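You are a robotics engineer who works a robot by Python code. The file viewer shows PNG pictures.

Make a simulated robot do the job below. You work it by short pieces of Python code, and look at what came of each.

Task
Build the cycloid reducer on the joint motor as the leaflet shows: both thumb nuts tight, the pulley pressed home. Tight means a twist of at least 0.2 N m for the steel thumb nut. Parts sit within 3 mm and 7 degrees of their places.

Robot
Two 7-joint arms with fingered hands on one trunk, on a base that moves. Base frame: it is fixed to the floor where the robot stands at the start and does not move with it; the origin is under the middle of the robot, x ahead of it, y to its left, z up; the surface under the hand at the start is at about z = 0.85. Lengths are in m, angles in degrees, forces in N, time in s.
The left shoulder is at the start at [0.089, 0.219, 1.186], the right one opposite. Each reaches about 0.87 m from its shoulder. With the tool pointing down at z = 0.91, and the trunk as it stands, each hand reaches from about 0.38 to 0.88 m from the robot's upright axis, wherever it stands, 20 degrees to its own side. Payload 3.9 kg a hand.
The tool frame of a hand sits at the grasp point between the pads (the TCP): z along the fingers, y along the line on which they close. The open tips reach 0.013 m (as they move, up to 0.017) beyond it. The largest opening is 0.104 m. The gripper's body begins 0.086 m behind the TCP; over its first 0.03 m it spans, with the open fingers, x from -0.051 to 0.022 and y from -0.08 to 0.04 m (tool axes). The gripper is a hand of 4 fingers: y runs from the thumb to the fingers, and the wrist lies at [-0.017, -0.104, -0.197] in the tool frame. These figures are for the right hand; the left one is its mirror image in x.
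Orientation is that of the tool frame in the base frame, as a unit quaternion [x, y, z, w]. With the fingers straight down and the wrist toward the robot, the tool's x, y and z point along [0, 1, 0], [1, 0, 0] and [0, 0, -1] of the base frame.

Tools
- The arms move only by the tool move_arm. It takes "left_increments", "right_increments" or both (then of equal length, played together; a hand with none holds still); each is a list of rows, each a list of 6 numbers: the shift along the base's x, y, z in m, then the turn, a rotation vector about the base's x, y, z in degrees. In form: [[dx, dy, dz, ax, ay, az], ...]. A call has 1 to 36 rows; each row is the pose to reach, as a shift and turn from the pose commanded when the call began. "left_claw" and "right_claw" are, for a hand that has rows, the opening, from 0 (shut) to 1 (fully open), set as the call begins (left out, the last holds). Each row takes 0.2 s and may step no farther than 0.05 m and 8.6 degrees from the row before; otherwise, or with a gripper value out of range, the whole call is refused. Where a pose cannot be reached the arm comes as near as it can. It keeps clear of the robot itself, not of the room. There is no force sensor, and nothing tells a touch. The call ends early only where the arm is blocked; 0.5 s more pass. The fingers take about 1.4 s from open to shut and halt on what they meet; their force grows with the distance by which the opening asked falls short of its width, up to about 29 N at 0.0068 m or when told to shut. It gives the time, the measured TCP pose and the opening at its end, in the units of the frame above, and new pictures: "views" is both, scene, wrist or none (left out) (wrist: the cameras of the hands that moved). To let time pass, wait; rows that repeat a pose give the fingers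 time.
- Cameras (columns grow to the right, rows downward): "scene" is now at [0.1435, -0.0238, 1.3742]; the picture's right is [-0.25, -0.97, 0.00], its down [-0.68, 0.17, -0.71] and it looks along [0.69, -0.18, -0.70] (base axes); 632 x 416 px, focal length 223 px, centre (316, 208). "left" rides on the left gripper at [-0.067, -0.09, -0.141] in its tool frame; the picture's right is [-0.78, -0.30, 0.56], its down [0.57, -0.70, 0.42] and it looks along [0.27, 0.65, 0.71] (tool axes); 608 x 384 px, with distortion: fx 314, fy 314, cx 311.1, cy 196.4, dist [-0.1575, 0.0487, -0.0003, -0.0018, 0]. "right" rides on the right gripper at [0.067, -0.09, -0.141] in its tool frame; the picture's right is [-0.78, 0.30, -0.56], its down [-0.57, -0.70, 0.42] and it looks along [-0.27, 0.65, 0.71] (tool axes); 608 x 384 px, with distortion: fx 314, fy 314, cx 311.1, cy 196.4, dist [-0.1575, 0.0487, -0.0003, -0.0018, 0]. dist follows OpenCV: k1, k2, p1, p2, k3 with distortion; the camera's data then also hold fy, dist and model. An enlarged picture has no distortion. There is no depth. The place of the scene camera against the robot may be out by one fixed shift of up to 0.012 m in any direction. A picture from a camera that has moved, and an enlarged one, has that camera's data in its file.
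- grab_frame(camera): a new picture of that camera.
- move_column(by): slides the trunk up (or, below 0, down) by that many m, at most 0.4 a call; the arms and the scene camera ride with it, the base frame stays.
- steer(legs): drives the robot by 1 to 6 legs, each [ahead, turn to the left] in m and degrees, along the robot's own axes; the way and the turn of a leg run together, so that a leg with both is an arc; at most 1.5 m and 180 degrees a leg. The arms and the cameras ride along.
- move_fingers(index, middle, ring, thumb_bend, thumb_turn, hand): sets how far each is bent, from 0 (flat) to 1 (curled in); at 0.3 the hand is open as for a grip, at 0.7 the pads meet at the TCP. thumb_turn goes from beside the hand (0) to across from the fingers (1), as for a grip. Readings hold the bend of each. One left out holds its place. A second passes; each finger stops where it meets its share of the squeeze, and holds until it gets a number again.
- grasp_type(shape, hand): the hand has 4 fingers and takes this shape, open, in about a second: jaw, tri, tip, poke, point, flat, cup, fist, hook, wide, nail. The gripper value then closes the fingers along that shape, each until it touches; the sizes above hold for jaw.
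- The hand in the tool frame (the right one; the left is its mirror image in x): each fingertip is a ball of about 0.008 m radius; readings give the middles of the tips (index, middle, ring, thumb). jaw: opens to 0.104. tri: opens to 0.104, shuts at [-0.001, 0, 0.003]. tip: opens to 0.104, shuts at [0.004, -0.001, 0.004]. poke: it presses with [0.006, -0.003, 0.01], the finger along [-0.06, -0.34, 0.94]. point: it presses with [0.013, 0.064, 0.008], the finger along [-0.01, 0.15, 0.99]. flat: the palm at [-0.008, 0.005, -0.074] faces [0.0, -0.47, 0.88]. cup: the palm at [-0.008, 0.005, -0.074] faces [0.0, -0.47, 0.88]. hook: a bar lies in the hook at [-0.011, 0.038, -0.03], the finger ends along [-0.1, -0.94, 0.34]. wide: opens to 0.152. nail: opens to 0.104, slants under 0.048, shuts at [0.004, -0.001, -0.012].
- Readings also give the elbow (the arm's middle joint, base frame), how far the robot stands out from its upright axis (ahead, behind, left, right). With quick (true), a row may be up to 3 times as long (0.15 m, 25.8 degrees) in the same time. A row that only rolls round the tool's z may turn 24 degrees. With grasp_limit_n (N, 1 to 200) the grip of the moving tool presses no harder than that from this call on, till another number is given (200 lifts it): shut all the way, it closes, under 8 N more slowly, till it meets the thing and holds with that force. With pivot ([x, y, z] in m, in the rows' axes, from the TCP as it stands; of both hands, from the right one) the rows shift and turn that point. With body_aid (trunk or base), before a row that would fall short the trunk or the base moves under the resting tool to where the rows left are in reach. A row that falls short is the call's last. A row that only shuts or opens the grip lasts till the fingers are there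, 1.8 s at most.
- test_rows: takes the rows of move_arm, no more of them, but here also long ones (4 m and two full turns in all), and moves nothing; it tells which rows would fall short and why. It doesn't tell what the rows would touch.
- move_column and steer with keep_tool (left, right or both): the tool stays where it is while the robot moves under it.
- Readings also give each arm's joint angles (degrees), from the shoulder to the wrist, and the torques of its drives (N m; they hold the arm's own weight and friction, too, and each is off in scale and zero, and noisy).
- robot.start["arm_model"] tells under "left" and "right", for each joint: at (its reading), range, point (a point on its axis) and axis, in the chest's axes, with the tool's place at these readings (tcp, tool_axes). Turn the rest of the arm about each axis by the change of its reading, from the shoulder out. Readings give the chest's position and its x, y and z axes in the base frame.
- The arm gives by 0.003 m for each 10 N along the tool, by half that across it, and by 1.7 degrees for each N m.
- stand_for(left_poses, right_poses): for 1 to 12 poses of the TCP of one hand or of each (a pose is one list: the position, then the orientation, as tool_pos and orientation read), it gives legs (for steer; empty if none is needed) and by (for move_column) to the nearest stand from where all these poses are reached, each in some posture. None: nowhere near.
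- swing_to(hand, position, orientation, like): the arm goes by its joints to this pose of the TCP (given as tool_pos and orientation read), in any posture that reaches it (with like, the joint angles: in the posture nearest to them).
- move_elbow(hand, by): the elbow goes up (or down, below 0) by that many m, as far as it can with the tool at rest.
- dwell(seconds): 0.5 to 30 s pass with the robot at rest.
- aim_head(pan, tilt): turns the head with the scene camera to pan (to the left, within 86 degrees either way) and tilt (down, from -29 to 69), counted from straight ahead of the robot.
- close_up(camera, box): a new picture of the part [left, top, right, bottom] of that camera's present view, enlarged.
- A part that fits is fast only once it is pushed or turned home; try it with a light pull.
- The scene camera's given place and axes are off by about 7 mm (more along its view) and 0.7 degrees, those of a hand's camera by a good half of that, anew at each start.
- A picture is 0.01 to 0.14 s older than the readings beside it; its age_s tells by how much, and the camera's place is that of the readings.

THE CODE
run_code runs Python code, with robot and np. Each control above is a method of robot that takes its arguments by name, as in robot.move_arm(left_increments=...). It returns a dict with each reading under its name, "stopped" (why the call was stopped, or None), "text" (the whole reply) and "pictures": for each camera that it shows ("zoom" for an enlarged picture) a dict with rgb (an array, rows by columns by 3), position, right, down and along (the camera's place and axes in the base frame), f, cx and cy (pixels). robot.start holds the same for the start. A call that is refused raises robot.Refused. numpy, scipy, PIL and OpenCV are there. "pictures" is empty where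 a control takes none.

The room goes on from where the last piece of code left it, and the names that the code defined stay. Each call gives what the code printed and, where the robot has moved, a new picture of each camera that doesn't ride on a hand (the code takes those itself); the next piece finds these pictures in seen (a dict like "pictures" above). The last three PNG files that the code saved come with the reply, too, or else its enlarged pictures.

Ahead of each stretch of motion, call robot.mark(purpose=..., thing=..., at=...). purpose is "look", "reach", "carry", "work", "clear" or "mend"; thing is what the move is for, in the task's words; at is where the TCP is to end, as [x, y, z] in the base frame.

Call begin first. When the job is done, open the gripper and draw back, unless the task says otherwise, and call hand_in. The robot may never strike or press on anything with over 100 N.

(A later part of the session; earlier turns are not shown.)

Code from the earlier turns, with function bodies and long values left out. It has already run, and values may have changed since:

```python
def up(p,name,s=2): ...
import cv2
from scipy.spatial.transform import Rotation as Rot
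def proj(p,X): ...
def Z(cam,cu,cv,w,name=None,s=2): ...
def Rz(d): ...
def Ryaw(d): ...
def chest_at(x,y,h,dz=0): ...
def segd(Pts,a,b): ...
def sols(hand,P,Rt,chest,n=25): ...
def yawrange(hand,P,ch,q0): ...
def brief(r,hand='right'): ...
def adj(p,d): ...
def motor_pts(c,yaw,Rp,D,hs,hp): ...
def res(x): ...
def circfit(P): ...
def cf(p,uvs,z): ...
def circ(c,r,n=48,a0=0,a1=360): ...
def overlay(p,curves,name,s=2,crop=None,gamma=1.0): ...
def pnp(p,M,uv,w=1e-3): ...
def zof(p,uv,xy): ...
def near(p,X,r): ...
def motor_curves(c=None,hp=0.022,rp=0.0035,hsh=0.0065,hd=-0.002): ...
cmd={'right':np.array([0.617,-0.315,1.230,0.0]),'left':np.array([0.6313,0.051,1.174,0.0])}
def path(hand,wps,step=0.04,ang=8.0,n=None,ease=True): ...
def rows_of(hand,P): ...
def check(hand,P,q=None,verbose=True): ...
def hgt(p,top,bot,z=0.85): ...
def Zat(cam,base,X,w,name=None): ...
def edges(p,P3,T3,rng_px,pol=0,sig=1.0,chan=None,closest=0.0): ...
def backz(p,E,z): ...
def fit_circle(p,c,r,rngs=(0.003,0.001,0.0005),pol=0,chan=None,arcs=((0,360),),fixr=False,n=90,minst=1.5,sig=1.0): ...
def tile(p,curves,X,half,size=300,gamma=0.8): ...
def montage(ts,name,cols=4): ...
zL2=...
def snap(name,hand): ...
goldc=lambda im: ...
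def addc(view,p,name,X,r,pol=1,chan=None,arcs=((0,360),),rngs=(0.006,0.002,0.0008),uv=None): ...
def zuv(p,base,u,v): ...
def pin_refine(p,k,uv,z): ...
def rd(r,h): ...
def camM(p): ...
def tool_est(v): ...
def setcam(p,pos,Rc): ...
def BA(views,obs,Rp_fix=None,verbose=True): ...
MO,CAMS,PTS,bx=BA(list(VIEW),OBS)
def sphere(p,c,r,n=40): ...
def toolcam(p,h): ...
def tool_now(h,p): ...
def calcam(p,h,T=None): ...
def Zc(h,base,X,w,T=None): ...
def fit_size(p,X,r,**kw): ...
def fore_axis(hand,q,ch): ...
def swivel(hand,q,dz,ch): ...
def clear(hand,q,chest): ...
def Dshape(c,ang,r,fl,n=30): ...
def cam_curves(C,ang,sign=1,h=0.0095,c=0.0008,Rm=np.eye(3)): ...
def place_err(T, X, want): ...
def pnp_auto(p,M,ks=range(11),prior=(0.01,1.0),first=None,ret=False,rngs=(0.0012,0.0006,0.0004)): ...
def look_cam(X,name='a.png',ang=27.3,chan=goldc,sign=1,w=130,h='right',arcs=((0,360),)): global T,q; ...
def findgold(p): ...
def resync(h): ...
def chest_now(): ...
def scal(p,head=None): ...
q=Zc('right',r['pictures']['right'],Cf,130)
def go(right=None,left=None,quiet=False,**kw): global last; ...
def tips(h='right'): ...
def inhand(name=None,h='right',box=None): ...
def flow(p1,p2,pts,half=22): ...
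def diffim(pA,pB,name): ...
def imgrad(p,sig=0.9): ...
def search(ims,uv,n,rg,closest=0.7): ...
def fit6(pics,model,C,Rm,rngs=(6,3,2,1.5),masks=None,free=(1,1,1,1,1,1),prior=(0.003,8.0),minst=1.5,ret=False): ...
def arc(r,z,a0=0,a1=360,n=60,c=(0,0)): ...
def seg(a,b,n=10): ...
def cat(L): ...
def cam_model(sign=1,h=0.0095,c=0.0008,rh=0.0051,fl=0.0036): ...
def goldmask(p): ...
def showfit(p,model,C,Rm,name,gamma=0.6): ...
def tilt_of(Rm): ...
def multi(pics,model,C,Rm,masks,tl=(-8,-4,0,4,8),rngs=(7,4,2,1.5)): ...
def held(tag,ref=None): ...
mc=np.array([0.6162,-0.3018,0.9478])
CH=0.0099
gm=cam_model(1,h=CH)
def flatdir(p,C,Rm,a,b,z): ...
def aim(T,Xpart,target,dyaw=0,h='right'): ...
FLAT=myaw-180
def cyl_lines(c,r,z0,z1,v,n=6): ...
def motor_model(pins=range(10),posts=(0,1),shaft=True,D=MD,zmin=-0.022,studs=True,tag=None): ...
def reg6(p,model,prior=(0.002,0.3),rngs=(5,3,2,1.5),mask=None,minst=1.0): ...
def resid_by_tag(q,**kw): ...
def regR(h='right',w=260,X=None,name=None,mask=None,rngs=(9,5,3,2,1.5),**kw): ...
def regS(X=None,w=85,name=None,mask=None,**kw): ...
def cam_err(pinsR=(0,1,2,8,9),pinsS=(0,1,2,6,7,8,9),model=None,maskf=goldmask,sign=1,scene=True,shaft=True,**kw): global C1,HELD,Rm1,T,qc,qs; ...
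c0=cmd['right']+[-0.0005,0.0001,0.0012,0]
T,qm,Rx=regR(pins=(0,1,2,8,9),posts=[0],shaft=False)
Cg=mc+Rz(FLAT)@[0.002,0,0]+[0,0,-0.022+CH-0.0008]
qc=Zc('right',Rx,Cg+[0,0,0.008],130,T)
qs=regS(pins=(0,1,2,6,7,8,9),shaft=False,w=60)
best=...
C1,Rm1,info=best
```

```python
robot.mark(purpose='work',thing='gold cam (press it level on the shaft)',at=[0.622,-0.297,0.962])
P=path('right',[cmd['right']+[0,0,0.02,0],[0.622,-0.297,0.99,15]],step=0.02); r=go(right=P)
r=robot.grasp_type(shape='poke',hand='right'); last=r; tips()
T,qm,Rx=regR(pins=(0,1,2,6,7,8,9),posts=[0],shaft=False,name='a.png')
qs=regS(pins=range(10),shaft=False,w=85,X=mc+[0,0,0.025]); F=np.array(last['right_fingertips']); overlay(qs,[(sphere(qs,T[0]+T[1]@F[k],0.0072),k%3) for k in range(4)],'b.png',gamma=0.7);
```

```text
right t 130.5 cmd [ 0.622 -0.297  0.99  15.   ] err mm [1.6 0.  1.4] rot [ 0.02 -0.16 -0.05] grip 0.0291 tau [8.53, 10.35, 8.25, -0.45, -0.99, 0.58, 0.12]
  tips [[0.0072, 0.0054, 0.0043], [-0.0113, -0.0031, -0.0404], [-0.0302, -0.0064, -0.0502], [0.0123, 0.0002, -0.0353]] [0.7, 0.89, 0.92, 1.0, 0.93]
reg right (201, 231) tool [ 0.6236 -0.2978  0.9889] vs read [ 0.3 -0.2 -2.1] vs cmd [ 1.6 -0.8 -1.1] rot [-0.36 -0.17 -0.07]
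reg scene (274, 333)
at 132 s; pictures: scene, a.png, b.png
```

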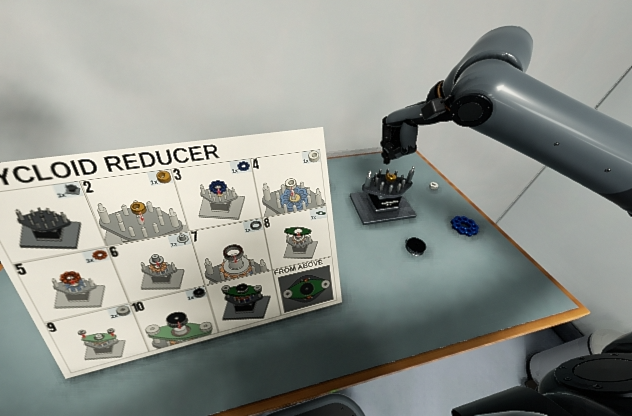

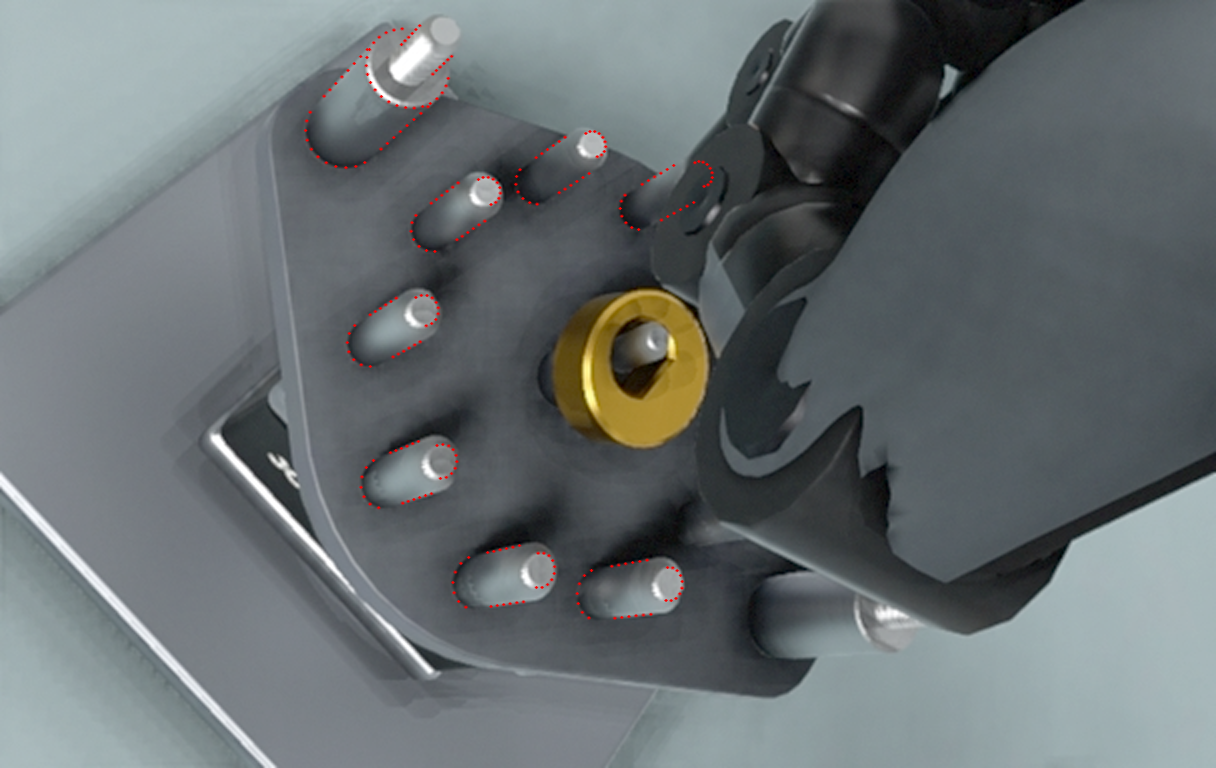

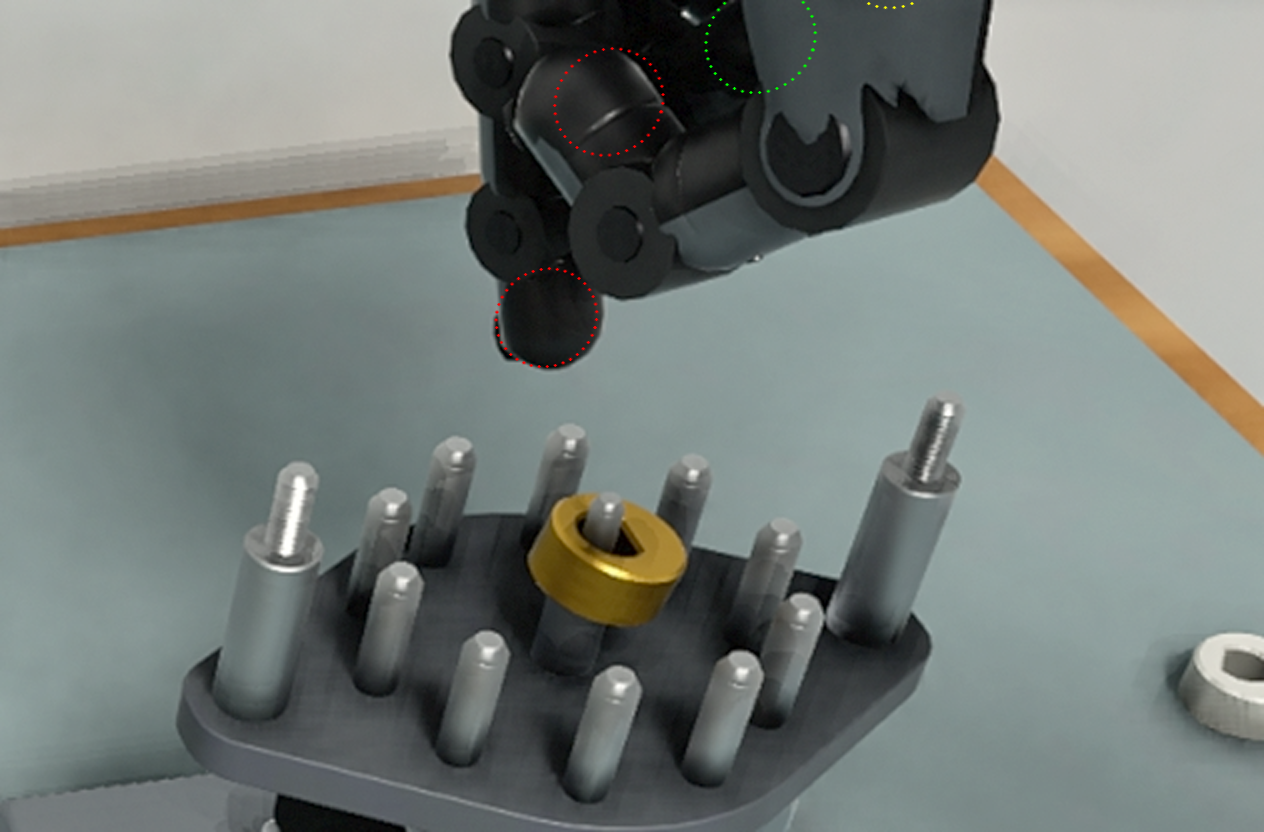

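```python
def pol(r_,az,z=0): return np.array([r_*np.cos(np.radians(az)),r_*np.sin(np.radians(az)),z])
tip=T[0]+T[1]@[0.0070,0.0052,0.0043]
tg=aim(T,tip,mc+pol(0.0102,67,0.0145))
r=go(right=path('right',[tg+[0,0,0.008,0],tg],step=0.012))
T,qm,Rx=regR(pins=(0,1,7,8,9),posts=[0],shaft=False); tip=T[0]+T[1]@[0.0070,0.0052,0.0043]; print((tip-mc)*1e3,pol(10.2,67))
tg=aim(T,tip,mc+pol(0.0102,67,0.0078)); tg[:2]=cmd['right'][:2]+0.7*(tg[:2]-cmd['right'][:2])
r=go(right=path('right',[tg+[0,0,0.005,0],tg],step=0.002))
T,qm,Rx=regR(pins=(0,1,7,8,9),posts=[0],shaft=False); tip=T[0]+T[1]@[0.0070,0.0052,0.0043]; print((tip-mc)*1e3)
qs=regS(pins=(0,1,5,6,7,8,9),shaft=False,w=60); showfit(qs,gm,Cg,Rz(FLAT),'b.png'); showfit(qm,gm,Cg,Rz(FLAT),'a.png');
```

```text
right t 133.3 cmd [ 0.6153 -0.2997  0.9678 15.    ] err mm [ 2.1  0.2 -0.7] rot [ 0.02 -0.16  0.11] grip 0.0 tau [7.19, 9.2, 8.4, -0.02, -0.95, 0.7, 0.03]
reg right (166, 183) tool [ 0.6169 -0.3005  0.9664] vs read [ 0.3 -0.9 -1. ] vs cmd [ 1.5 -0.8 -1.4] rot [-0.14 -0.45 -0.05]
[ 3.9124  9.3894 14.2977] [3.9855 9.3891 0.    ]
right t 134.8 cmd [ 0.6154 -0.2997  0.9613 15.    ] err mm [1.1 0.3 1.1] rot [ 0.02 -0.16  0.11] grip 0.0 tau [7.2, 9.58, 7.74, -0.26, -1.06, 0.19, -0.07]
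reg right (166, 179) tool [ 0.6164 -0.3     0.9608] vs read [-0.3 -0.6 -1.2] vs cmd [ 1.  -0.2 -0.4] rot [-0.2  -0.52 -0.07]
[3.4687 9.9077 8.7225]
reg scene (197, 233)
at 135 s; pictures: scene, b.png, a.png
```

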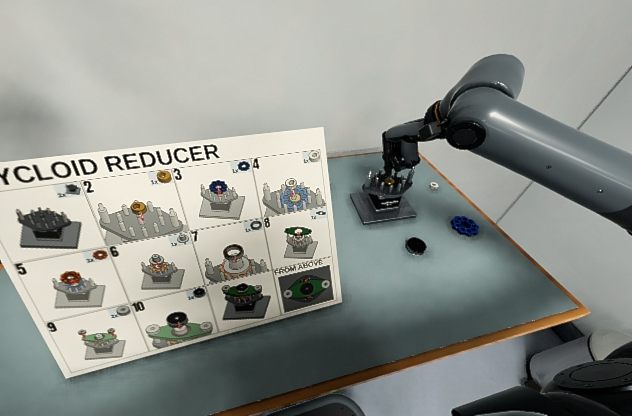

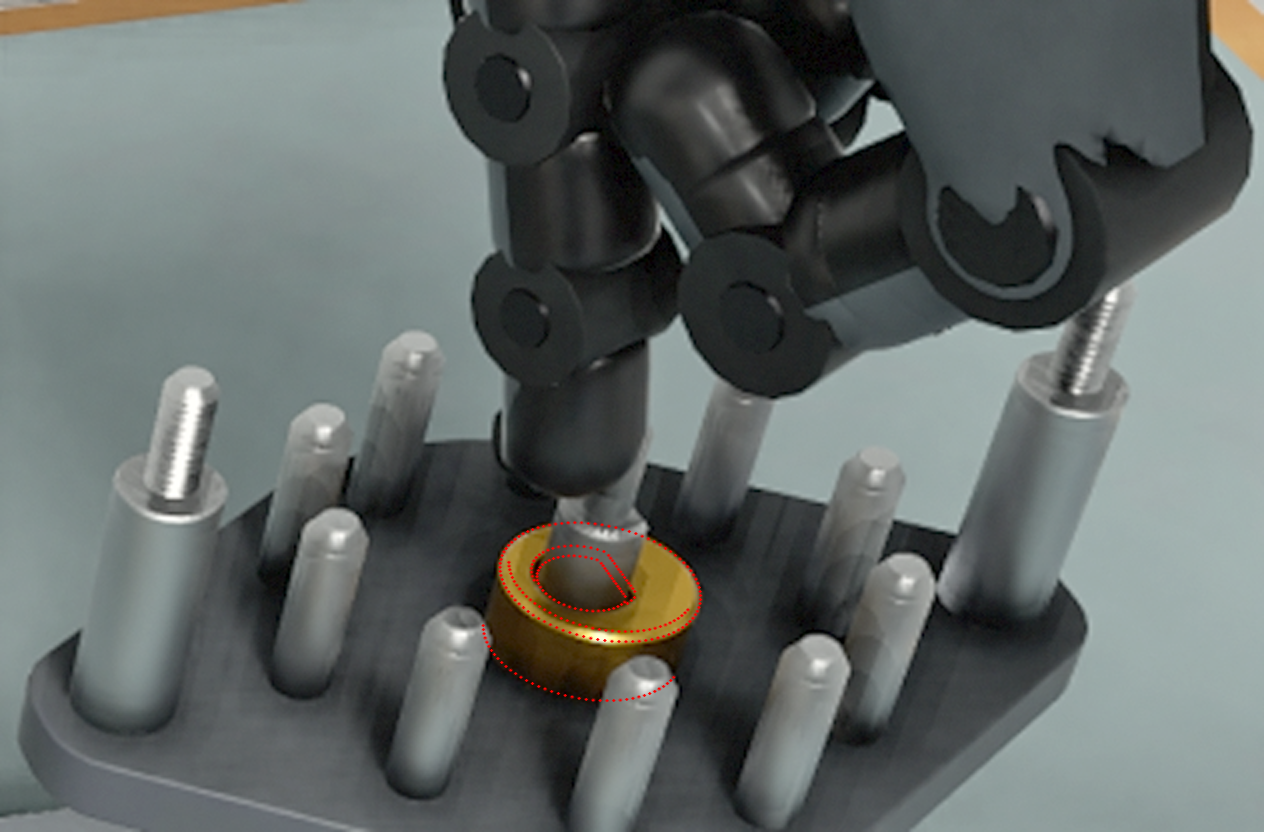

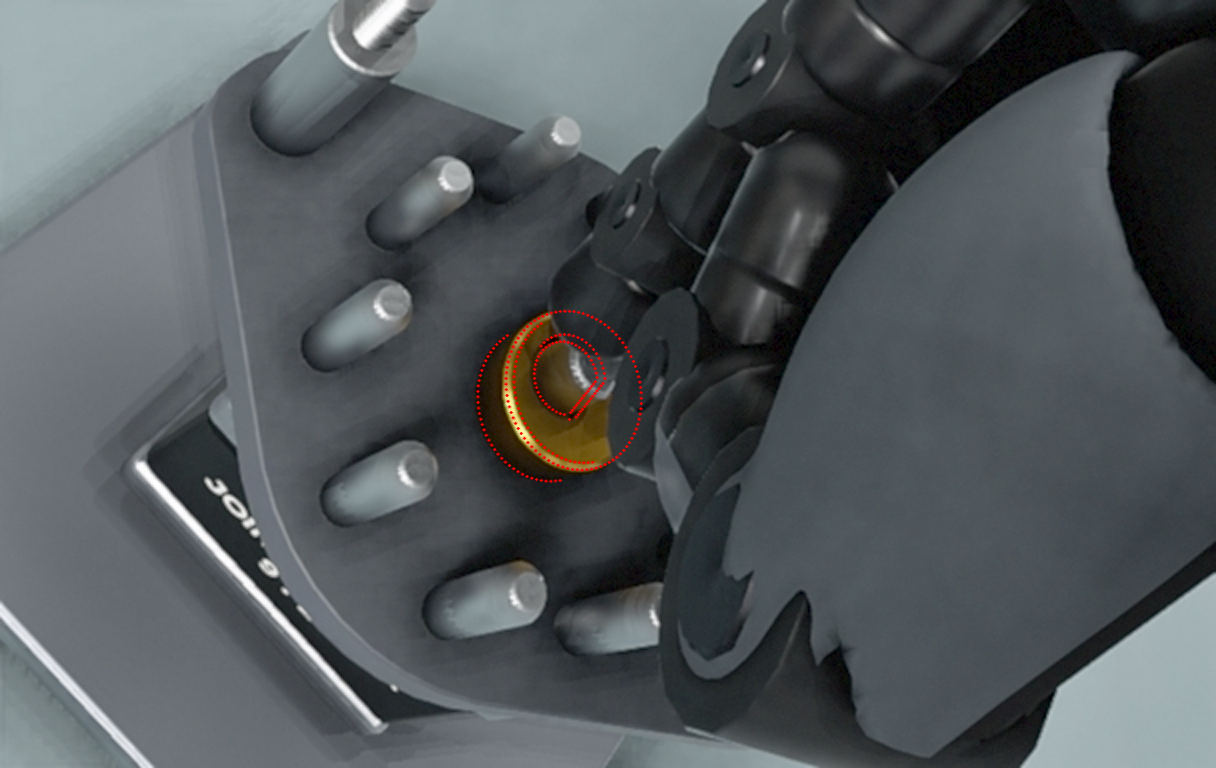

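```python
def cyc(off,n=180):
    t=np.linspace(0,2*np.pi,n,endpoint=False); x=0.032*np.cos(t)-0.002*np.cos(10*t); y=0.032*np.sin(t)-0.002*np.sin(10*t)
    dx=-0.032*np.sin(t)+0.02*np.sin(10*t); dy=0.032*np.cos(t)-0.02*np.cos(10*t); L=np.hypot(dx,dy); Tn=np.c_[dx/L,dy/L,0*t]
    return np.c_[x-off*Tn[:,1],y+off*Tn[:,0],0*t],Tn
DD=dict(off=0.0037,th=0.008,rh=0.0049,Rh=0.019,rc=0.0112)
def disc_model(hole_phase,D=DD,tag=None,bottom=True):
    """frame: origin in the middle of the top face, x toward a valley"""
    def m(v):
        L=[]; tg_=[]; vh=v[:2]/np.linalg.norm(v[:2])
        def add(l,t): L.append(l); tg_.extend([t]*len(l[0]))
        P,Tn=cyc(D['off']); nr=np.c_[Tn[:,1],-Tn[:,0]]; f=nr@vh
        add((P[f<-0.1]-[0,0,0.0003],Tn[f<-0.1]),'far'); add((P[f>0.2]-[0,0,0.0003],Tn[f>0.2]),'near')
        k=(f>0.45)&(P[:,:2]@vh>0.012)
        if bottom: add((P[k]-[0,0,D['th']-0.0003],Tn[k]),'bottom')
        for k in range(9):
            add(arc(D['rh'],-0.0003,0,360,20,pol(D['Rh'],hole_phase+40*k)[:2]),'hole')
        add(arc(D['rc'],0,0,360,40),'centre')
        if tag is not None: tag[:]=tg_
        return cat(L)
    return m
def colmask(lo,hi,smin=120,vmin=12,k=9):
    def f(p):
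        hsv=cv2.cvtColor(p['rgb'],cv2.COLOR_RGB2HSV); m=((hsv[...,0]>=lo)&(hsv[...,0]<=hi)&(hsv[...,1]>smin)&(hsv[...,2]>vmin)).astype(np.uint8)
        return cv2.dilate(cv2.morphologyEx(m,cv2.MORPH_OPEN,np.ones((3,3),np.uint8)),np.ones((k,k),np.uint8))
    return f
bluemask=colmask(100,125,150); orangemask=colmask(2,16,170,30)
def sceneZ(X,w):
    p=scal(robot.grab_frame(camera='scene')['pictures']['scene']); u,v=proj(p,X)[0]; return scal(Z('scene',u,v,w))
def disc_search(pics,model,C,masks,free=(1,1,0,0,0,1),yaws=np.arange(0,40,5),rngs=(10,6,3,2,1.5)):
    out=[fit6(pics,model,C,Rz(y),rngs=rngs,masks=masks,free=free,prior=(0.005,10)) for y in yaws]; return max(out,key=lambda o:o[2][0])
def centroid_on(p,mask,z):
    vv,uu=np.nonzero(mask); return backz(p,np.c_[uu,vv],z).mean(0)
bm=disc_model(20); om=disc_model(0)
pb=sceneZ([0.515,-0.475,0.858],55); C=centroid_on(pb,bluemask(pb),0.855); C[2]=0.8585
Cb,Rb,info=disc_search([pb],bm,C,[bluemask(pb)]); print(Cb,tilt_of(Rb),info); showfit(pb,bm,Cb,Rb,'a.png')
po=setcam(zL2['orange'],*CAMS['L2'][:2]); Co,Ro,info=disc_search([po],om,np.r_[PTS['orange'][:2],0.8585],[orangemask(po)]); print(Co,tilt_of(Ro),info); showfit(po,om,Co,Ro,'b.png');
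```

```text
[ 0.504  -0.4666  0.8585] (array([0., 0.]), 23.6) (283, 361)
[0.6731 0.2445 0.8585] (array([0., 0.]), 11.6) (334, 400)
at 135 s; pictures: a.png, b.png
```

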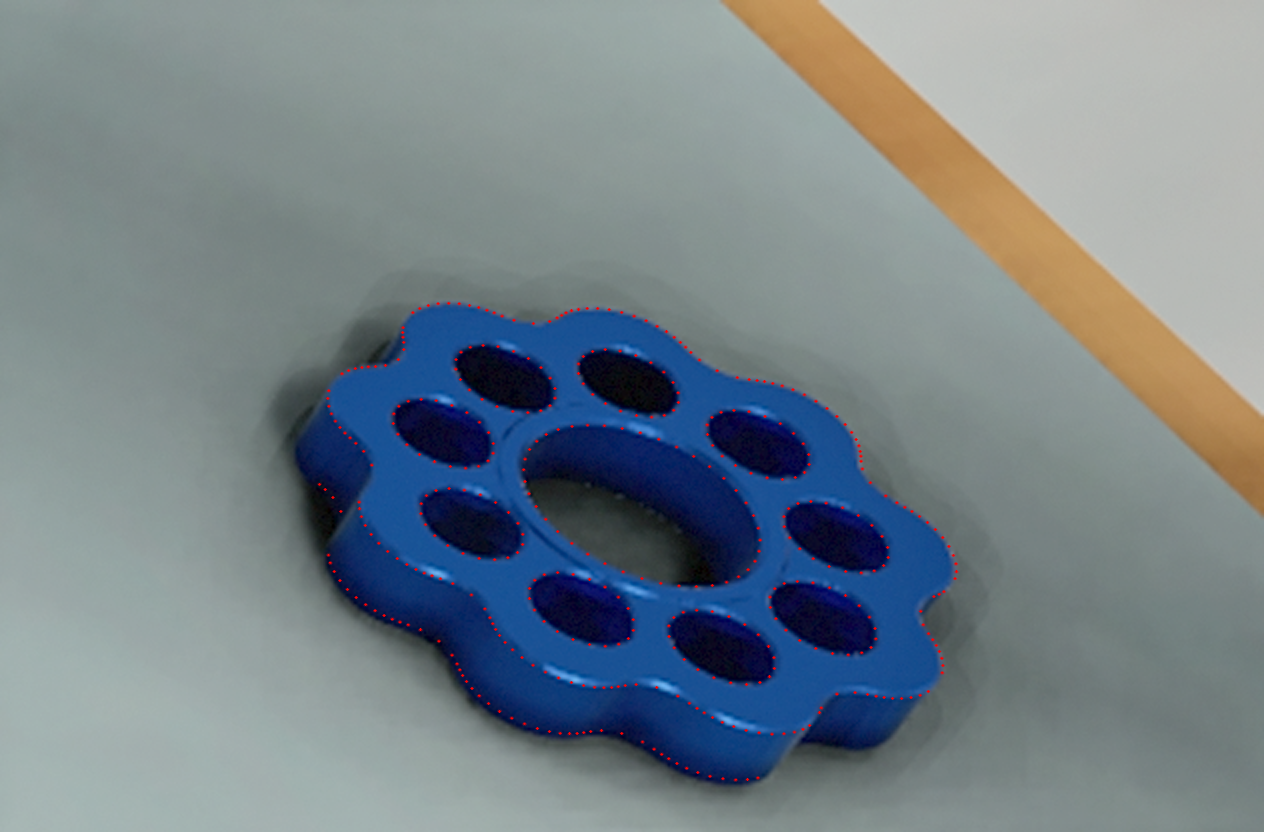

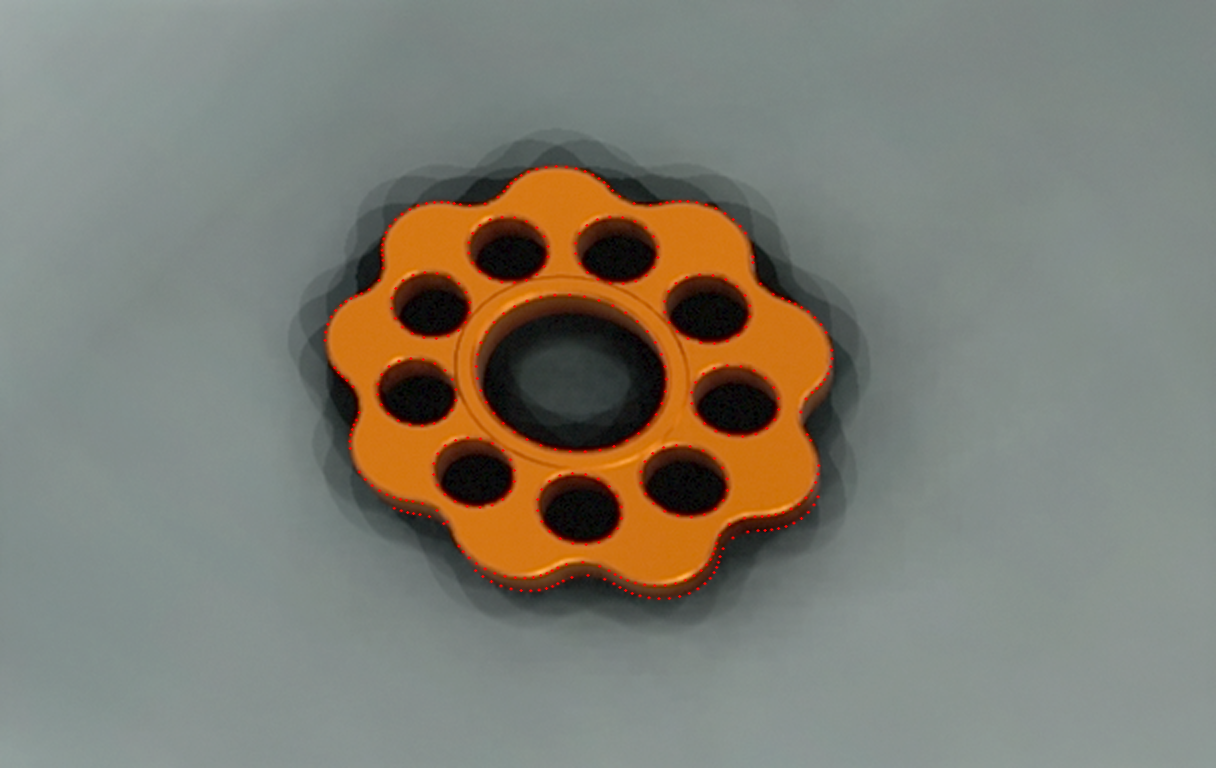

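```python
CH=0.0095; DD.update(th=0.0083)
mot=np.array([mc+[dx,dy,0.027] for dx,dy in ((0.003,0.053),(-0.003,-0.053),(0.03,0),(-0.03,0),(0,0))])
robot.mark(purpose='reach',thing='blue disc',at=[0.504,-0.467,0.863])
P=path('right',[cmd['right']+[0.001,0.001,0.02,0],[0.585,-0.345,1.0,24]],step=0.03); r=go(right=P)
r=robot.grasp_type(shape='tri',hand='right'); last=r
Cb[2]=0.859
P=path('right',[[0.52,-0.45,0.96,40],[Cb[0],Cb[1],0.892,43.6]]); check('right',P)
r=go(right=P,right_claw=0.65,views='wrist'); tips()
def look_disc(h,C,Rm,model,maskf,name='a.png',w=220,free=(1,1,1,0,0,1),T0=None,rngs=(12,6,3,2,1.5),prior=(0.004,5)):
    global T,q
    p=robot.grab_frame(camera=h)['pictures'][h]; T=T0 or tool_now(h,p); q=Zc(h,p,C,w,T)
    C,Rm,info=fit6([q],model,C,Rm,rngs=rngs,masks=[maskf(q)],free=free,prior=prior)
    print('tool',T[0],'part',C,tilt_of(Rm),info,'in tool',T[1].T@(C-T[0]),'rel yaw',round(tilt_of(Rm)[1]-np.degrees(np.arctan2(T[1][1,1],T[1][0,1])),1))
    if name: showfit(q,model,C,Rm,name)
    return C,Rm
Cb,Rb=look_disc('right',Cb,Rb,bm,bluemask)
```

```text
right t 136.5 cmd [ 0.585 -0.345  1.    24.   ] err mm [ 1.4 -0.6 -2.2] rot [0.06 0.1  0.08] grip 0.0 tau [6.47, 10.27, 7.87, 0.42, -0.79, 0.8, 0.06]
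right 7 rows; min clearance {'fore': 0.283, 'wrist': 0.283, 'upper': 0.328, 'hand': 0.257, 'cam': 0.242, 'low': 0.915, 'motor': 0.262} end q [-16.  57.  42. 120.  94. -94. -32.] elbow [ 0.135  -0.4841  0.9238]
right t 139.5 cmd [ 0.504  -0.4666  0.892  43.6   ] err mm [-0.5  0.9 -2.1] rot [ 0.32 -0.14 -0.01] grip 0.0742 tau [3.39, 12.38, 6.6, 3.77, -0.16, 0.6, 0.14]
  tips [[0.0109, 0.0441, 0.005], [-0.0107, 0.0438, 0.0045], [-0.0297, -0.0072, -0.0566], [0.0003, -0.043, 0.0022]] [0.42, 0.42, 0.97, 0.42, 0.99]
tool [ 0.5031 -0.465   0.8901] part [ 0.5047 -0.4646  0.8585] (array([0., 0.]), 23.7) (313, 371) in tool [-0.0009  0.0013  0.0316] rel yaw -19.8
at 141 s; pictures: scene, a.png
```

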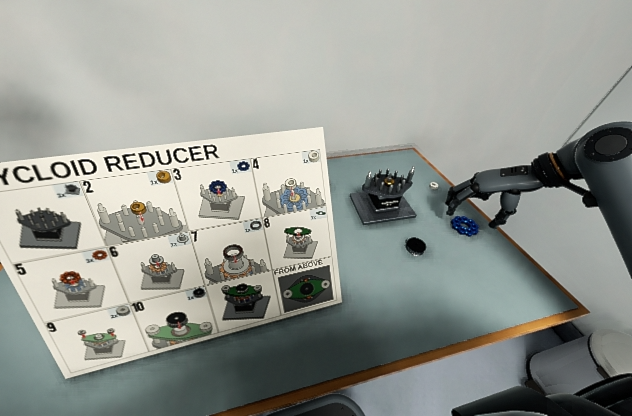

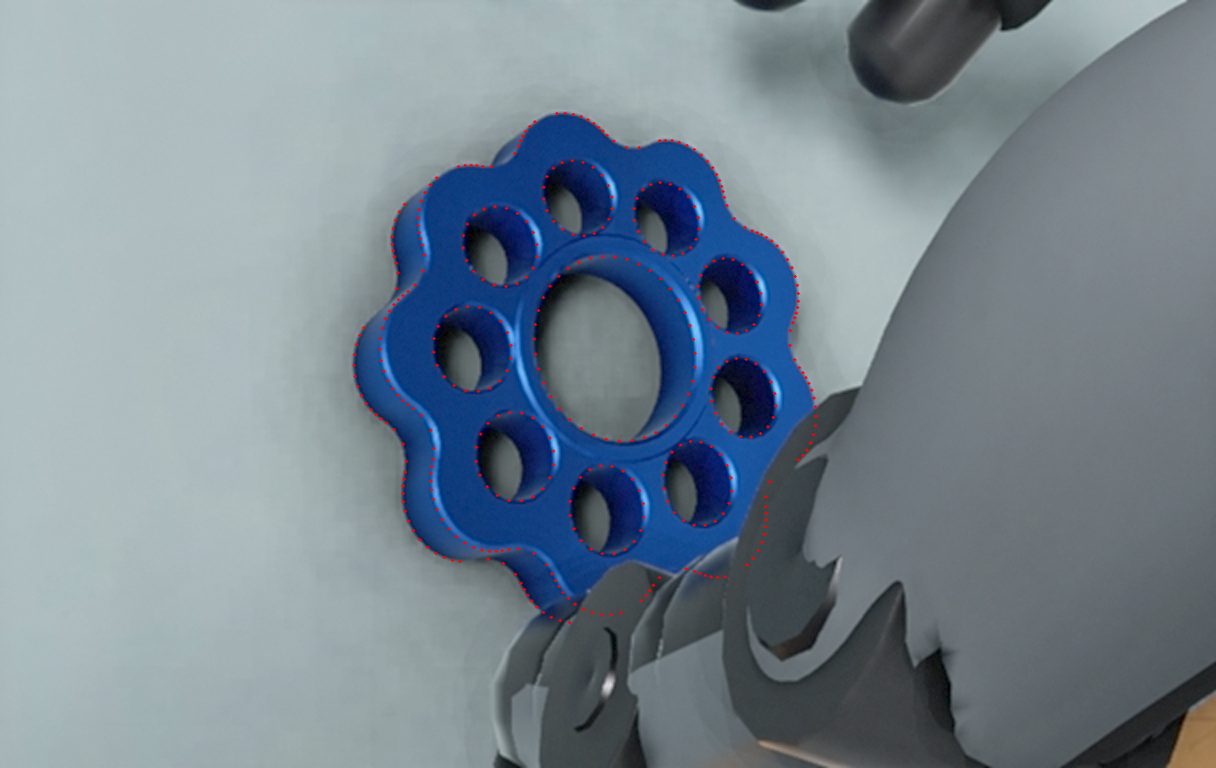

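```python
dv=place_err(T,Cb,[0.0,0.001,0.0028]); print(dv); tgt=cmd['right']+np.r_[dv,0.2]
r=go(right=path('right',[tgt+[0,0,0.012,0],tgt],step=0.01),right_claw=0.56); tips()
Cb,Rb=look_disc('right',Cb,Rb,bm,bluemask)
ps_=sceneZ(Cb+[0,0,0.01],75); overlay(ps_,[],'b.png',gamma=0.7);
```

```text
[ 0.0009 -0.0004 -0.0288]
right t 144.1 cmd [ 0.5049 -0.467   0.8632 43.8   ] err mm [ 0.2  1.4 -0.4] rot [ 0.32 -0.13  0.04] grip 0.0594 tau [2.83, 10.73, 6.28, 3.58, -0.19, 0.22, 0.05]
  tips [[0.0099, 0.0405, 0.0041], [-0.0111, 0.0362, 0.0038], [-0.0304, -0.0065, -0.0538], [0.0006, -0.0377, 0.003]] [0.46, 0.48, 0.96, 0.47, 0.99]
tool [ 0.5049 -0.4655  0.8625] part [ 0.5038 -0.4655  0.8592] (array([0., 0.]), 23.6) (241, 317) in tool [ 0.0008 -0.0008  0.0033] rel yaw -20.3
at 144 s; pictures: scene, a.png, b.png
```

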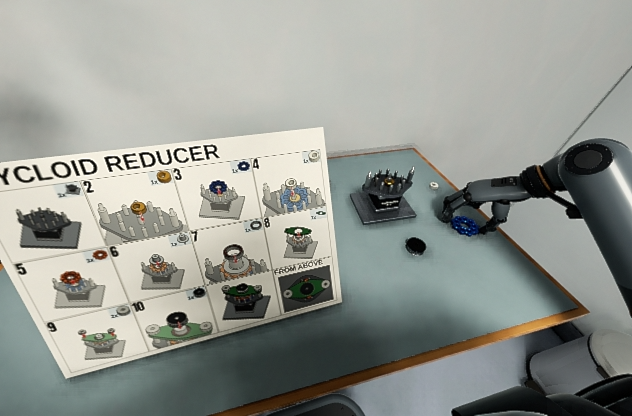

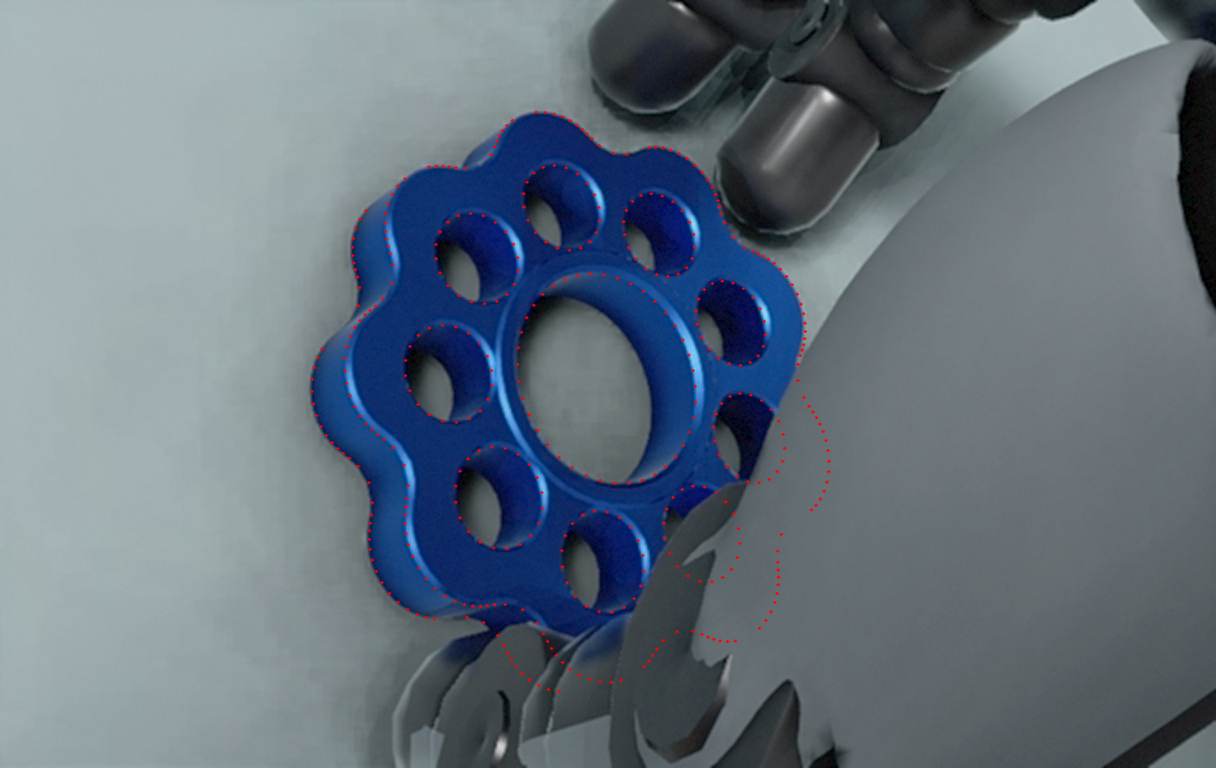

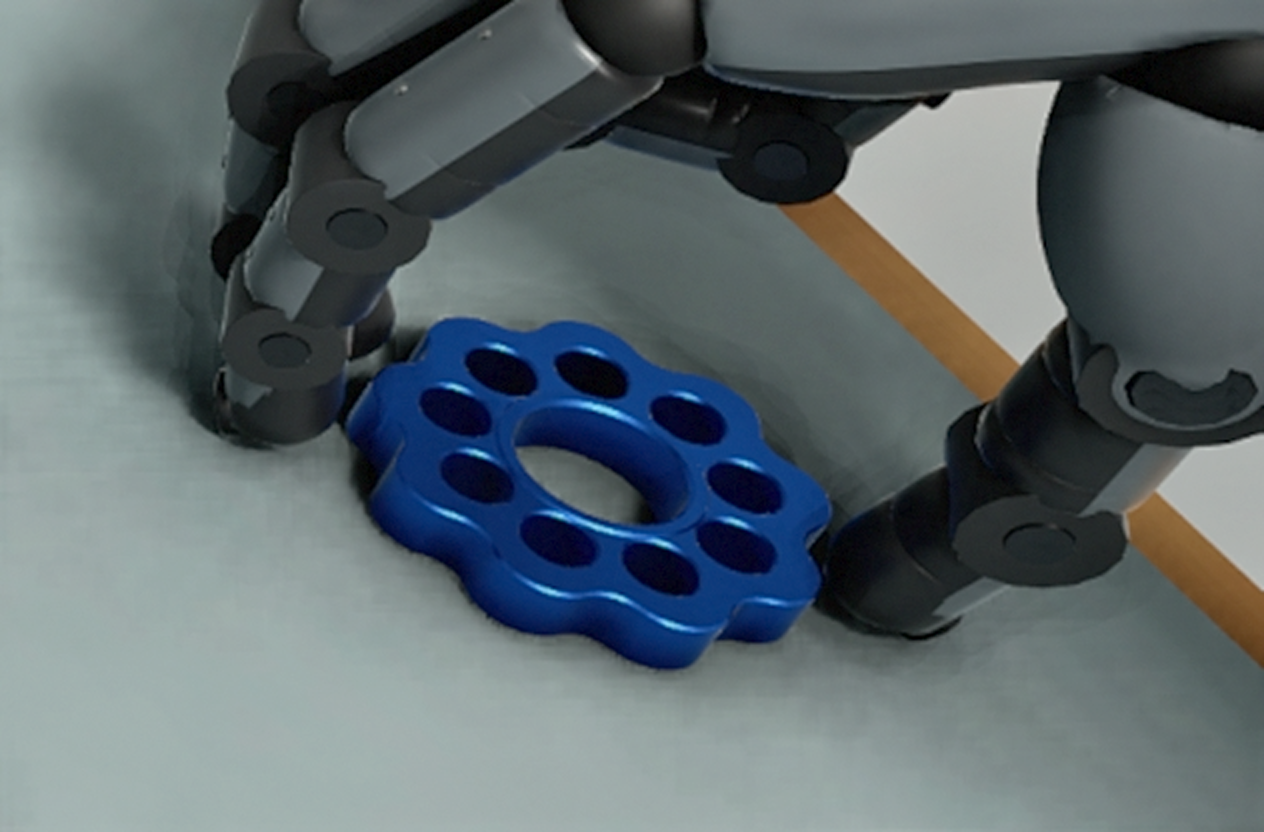

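```python
import inspect
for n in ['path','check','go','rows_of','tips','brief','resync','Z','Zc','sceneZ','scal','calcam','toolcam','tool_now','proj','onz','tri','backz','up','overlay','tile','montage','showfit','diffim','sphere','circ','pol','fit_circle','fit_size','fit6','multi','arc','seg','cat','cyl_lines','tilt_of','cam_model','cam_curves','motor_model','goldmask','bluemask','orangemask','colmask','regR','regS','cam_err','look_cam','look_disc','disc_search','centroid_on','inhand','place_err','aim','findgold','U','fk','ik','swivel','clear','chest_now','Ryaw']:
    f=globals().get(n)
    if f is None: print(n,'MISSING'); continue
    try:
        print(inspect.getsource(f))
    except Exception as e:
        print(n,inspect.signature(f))
print(cmd)
print(type(bm), type(om))
p=robot.grab_frame(camera='right')
```

```text
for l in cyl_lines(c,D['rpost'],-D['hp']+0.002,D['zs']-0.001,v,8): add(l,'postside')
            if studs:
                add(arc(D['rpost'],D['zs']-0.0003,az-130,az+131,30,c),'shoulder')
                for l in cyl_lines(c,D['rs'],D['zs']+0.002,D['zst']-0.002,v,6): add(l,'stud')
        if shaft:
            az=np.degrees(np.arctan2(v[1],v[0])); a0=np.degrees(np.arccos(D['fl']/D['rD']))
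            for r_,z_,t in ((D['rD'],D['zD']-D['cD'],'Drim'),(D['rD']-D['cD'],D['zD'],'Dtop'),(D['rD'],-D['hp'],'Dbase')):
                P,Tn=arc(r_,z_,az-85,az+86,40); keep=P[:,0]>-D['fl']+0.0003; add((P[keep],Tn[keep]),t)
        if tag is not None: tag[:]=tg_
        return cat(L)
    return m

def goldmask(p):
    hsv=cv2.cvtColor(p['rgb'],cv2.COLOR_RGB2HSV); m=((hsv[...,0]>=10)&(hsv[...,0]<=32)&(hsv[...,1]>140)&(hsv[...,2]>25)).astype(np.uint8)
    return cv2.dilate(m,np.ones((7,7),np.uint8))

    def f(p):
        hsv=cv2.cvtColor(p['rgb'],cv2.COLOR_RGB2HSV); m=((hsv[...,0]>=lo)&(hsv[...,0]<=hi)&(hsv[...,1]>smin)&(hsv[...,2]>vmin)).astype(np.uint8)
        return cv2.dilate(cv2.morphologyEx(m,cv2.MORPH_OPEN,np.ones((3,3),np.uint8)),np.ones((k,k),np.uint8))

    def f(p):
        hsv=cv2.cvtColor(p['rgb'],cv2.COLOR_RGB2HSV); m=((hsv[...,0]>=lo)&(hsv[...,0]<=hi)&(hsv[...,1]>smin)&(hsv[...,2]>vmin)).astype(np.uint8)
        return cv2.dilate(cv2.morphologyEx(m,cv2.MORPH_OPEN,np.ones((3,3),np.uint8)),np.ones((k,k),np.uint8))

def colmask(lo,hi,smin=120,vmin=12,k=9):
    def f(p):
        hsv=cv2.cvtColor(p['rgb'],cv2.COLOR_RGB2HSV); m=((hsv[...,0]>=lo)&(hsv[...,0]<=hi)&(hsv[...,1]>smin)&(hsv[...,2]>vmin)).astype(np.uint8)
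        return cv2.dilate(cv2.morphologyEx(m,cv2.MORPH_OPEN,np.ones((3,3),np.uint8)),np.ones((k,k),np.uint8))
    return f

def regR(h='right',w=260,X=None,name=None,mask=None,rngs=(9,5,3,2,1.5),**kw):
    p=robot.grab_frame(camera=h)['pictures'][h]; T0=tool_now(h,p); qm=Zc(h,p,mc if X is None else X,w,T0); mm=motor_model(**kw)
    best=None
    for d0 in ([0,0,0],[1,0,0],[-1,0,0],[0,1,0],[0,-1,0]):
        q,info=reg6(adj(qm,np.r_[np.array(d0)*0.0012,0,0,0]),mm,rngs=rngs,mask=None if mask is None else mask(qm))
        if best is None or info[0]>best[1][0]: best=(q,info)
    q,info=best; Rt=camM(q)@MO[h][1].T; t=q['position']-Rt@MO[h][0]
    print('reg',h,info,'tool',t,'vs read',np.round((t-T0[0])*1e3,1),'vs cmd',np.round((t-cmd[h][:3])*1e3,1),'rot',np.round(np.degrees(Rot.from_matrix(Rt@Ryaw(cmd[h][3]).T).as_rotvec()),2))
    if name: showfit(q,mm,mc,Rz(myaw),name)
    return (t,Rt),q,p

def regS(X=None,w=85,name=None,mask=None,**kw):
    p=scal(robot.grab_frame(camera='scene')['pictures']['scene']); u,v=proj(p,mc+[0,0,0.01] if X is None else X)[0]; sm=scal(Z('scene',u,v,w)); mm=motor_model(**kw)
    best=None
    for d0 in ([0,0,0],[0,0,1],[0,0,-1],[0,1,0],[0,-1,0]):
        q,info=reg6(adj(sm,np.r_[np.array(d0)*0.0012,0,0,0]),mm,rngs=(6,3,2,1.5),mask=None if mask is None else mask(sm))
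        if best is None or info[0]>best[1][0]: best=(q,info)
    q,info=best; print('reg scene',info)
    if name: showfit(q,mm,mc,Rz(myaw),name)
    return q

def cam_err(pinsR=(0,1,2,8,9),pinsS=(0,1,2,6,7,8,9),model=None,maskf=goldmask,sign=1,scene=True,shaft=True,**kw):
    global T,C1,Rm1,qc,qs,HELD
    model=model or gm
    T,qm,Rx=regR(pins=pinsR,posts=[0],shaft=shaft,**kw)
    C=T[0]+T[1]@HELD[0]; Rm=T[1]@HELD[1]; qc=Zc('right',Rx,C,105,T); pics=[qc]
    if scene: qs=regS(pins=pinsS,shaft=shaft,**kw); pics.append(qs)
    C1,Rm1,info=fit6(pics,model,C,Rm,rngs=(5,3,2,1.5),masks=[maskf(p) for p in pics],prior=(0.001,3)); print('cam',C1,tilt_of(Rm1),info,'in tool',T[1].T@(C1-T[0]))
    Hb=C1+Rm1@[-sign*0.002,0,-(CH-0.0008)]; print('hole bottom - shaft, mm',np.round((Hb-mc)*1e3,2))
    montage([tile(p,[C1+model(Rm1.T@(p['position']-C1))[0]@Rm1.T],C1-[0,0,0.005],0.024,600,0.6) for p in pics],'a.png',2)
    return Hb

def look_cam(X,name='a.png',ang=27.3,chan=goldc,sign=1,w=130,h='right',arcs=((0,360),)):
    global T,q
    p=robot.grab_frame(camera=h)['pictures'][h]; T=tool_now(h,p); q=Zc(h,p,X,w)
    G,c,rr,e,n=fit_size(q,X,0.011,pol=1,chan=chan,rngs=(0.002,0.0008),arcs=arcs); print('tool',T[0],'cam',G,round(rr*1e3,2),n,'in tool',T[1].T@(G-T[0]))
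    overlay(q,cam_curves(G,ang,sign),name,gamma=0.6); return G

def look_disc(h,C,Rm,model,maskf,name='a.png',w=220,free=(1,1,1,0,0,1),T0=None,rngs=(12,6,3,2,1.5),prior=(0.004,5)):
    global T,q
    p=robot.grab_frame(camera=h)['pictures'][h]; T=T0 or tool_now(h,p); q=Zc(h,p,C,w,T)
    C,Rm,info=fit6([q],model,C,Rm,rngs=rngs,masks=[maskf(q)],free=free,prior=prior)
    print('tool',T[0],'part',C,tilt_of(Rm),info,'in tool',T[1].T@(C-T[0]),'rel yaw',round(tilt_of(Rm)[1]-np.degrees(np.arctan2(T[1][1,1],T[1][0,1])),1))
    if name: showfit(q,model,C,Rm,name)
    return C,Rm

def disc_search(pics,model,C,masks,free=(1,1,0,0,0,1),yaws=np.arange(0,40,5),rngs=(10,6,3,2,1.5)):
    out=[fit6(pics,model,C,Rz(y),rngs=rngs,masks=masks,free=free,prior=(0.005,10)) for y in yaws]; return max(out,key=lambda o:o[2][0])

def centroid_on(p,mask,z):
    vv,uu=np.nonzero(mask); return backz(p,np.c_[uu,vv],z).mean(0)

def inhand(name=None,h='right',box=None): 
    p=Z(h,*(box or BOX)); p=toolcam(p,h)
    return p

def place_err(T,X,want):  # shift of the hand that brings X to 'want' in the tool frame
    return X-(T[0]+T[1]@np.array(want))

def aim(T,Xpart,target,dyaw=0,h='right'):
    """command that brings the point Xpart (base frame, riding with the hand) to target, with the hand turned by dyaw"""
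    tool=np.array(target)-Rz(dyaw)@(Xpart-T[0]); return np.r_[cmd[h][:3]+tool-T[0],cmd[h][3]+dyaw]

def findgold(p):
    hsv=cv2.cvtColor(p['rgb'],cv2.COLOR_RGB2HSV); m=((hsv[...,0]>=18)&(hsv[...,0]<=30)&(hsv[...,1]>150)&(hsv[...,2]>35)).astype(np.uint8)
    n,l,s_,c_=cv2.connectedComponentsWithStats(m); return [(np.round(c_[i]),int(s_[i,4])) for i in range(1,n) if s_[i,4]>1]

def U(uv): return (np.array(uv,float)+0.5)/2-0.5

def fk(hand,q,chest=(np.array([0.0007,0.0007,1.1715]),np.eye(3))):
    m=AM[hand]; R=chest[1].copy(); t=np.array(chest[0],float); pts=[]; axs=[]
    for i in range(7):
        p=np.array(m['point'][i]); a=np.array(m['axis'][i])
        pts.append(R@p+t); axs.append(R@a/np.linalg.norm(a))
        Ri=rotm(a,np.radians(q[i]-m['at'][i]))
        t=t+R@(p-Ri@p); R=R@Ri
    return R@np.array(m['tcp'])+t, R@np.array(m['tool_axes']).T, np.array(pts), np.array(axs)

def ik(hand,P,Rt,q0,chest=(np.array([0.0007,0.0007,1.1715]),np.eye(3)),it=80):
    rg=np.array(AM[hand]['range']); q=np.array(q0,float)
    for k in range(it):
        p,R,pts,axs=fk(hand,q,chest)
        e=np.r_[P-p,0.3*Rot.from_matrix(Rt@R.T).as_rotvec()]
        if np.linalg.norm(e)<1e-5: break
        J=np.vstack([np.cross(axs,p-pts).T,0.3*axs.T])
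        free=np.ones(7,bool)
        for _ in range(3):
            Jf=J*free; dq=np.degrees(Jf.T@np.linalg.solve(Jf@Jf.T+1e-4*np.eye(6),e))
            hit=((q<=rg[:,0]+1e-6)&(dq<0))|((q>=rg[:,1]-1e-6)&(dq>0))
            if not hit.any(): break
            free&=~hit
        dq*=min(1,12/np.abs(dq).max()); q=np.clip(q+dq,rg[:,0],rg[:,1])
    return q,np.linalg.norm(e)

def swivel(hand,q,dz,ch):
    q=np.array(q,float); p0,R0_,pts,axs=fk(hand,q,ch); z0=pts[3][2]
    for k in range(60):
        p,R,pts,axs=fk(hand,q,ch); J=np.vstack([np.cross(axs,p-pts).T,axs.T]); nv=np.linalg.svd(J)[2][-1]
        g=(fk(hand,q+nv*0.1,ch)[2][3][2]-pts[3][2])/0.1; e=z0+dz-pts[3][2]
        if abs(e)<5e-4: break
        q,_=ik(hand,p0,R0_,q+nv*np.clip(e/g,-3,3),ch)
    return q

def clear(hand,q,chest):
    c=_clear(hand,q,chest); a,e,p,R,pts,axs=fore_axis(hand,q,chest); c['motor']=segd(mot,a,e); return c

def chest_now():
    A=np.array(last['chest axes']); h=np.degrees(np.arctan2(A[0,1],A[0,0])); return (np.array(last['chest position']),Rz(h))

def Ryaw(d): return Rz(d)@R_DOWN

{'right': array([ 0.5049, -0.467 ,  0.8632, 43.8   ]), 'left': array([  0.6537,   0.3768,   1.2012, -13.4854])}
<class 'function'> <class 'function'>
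at 144 s; pictures: none, as the robot has not moved
```

```python
Cb,Rb=look_disc('right',Cb,Rb,bm,bluemask,name='a.png',w=260)
p=robot.grab_frame(camera='right')['pictures']['right']; up(p,'b.png',2)
brief(last)
s=robot.grab_frame(camera='scene')['pictures']['scene']; up(s,'c.png',2)
```

```text
tool [ 0.5049 -0.4655  0.8625] part [ 0.5037 -0.4655  0.8592] (array([0., 0.]), 23.6) (272, 320) in tool [ 0.0009 -0.0008  0.0033] rel yaw -20.3
t 144.1 stopped None
  right tool_pos [0.5051, -0.4656, 0.8628]
  right orientation [0.392, 0.92, 0.003, 0.0]
  right grip_width 0.0594
  right shape tri
  right bend [0.46, 0.48, 0.96, 0.47, 0.99]
  right fingertips [[0.0099, 0.0405, 0.0041], [-0.0111, 0.0362, 0.0038], [-0.0304, -0.0065, -0.0538], [0.0006, -0.0377, 0.003]]
  right joint angles [-16.7, 54.7, 39.1, 119.9, 91.2, -91.8, -35.1]
  right joint torques [2.83, 10.73, 6.28, 3.58, -0.19, 0.22, 0.05]
  right elbow [0.128, -0.4772, 0.9149]
  chest [0.1058, -0.0078, 1.0607] base [0.1021, -0.0088, 0.0]
at 144 s; pictures: a.png, b.png, c.png
```

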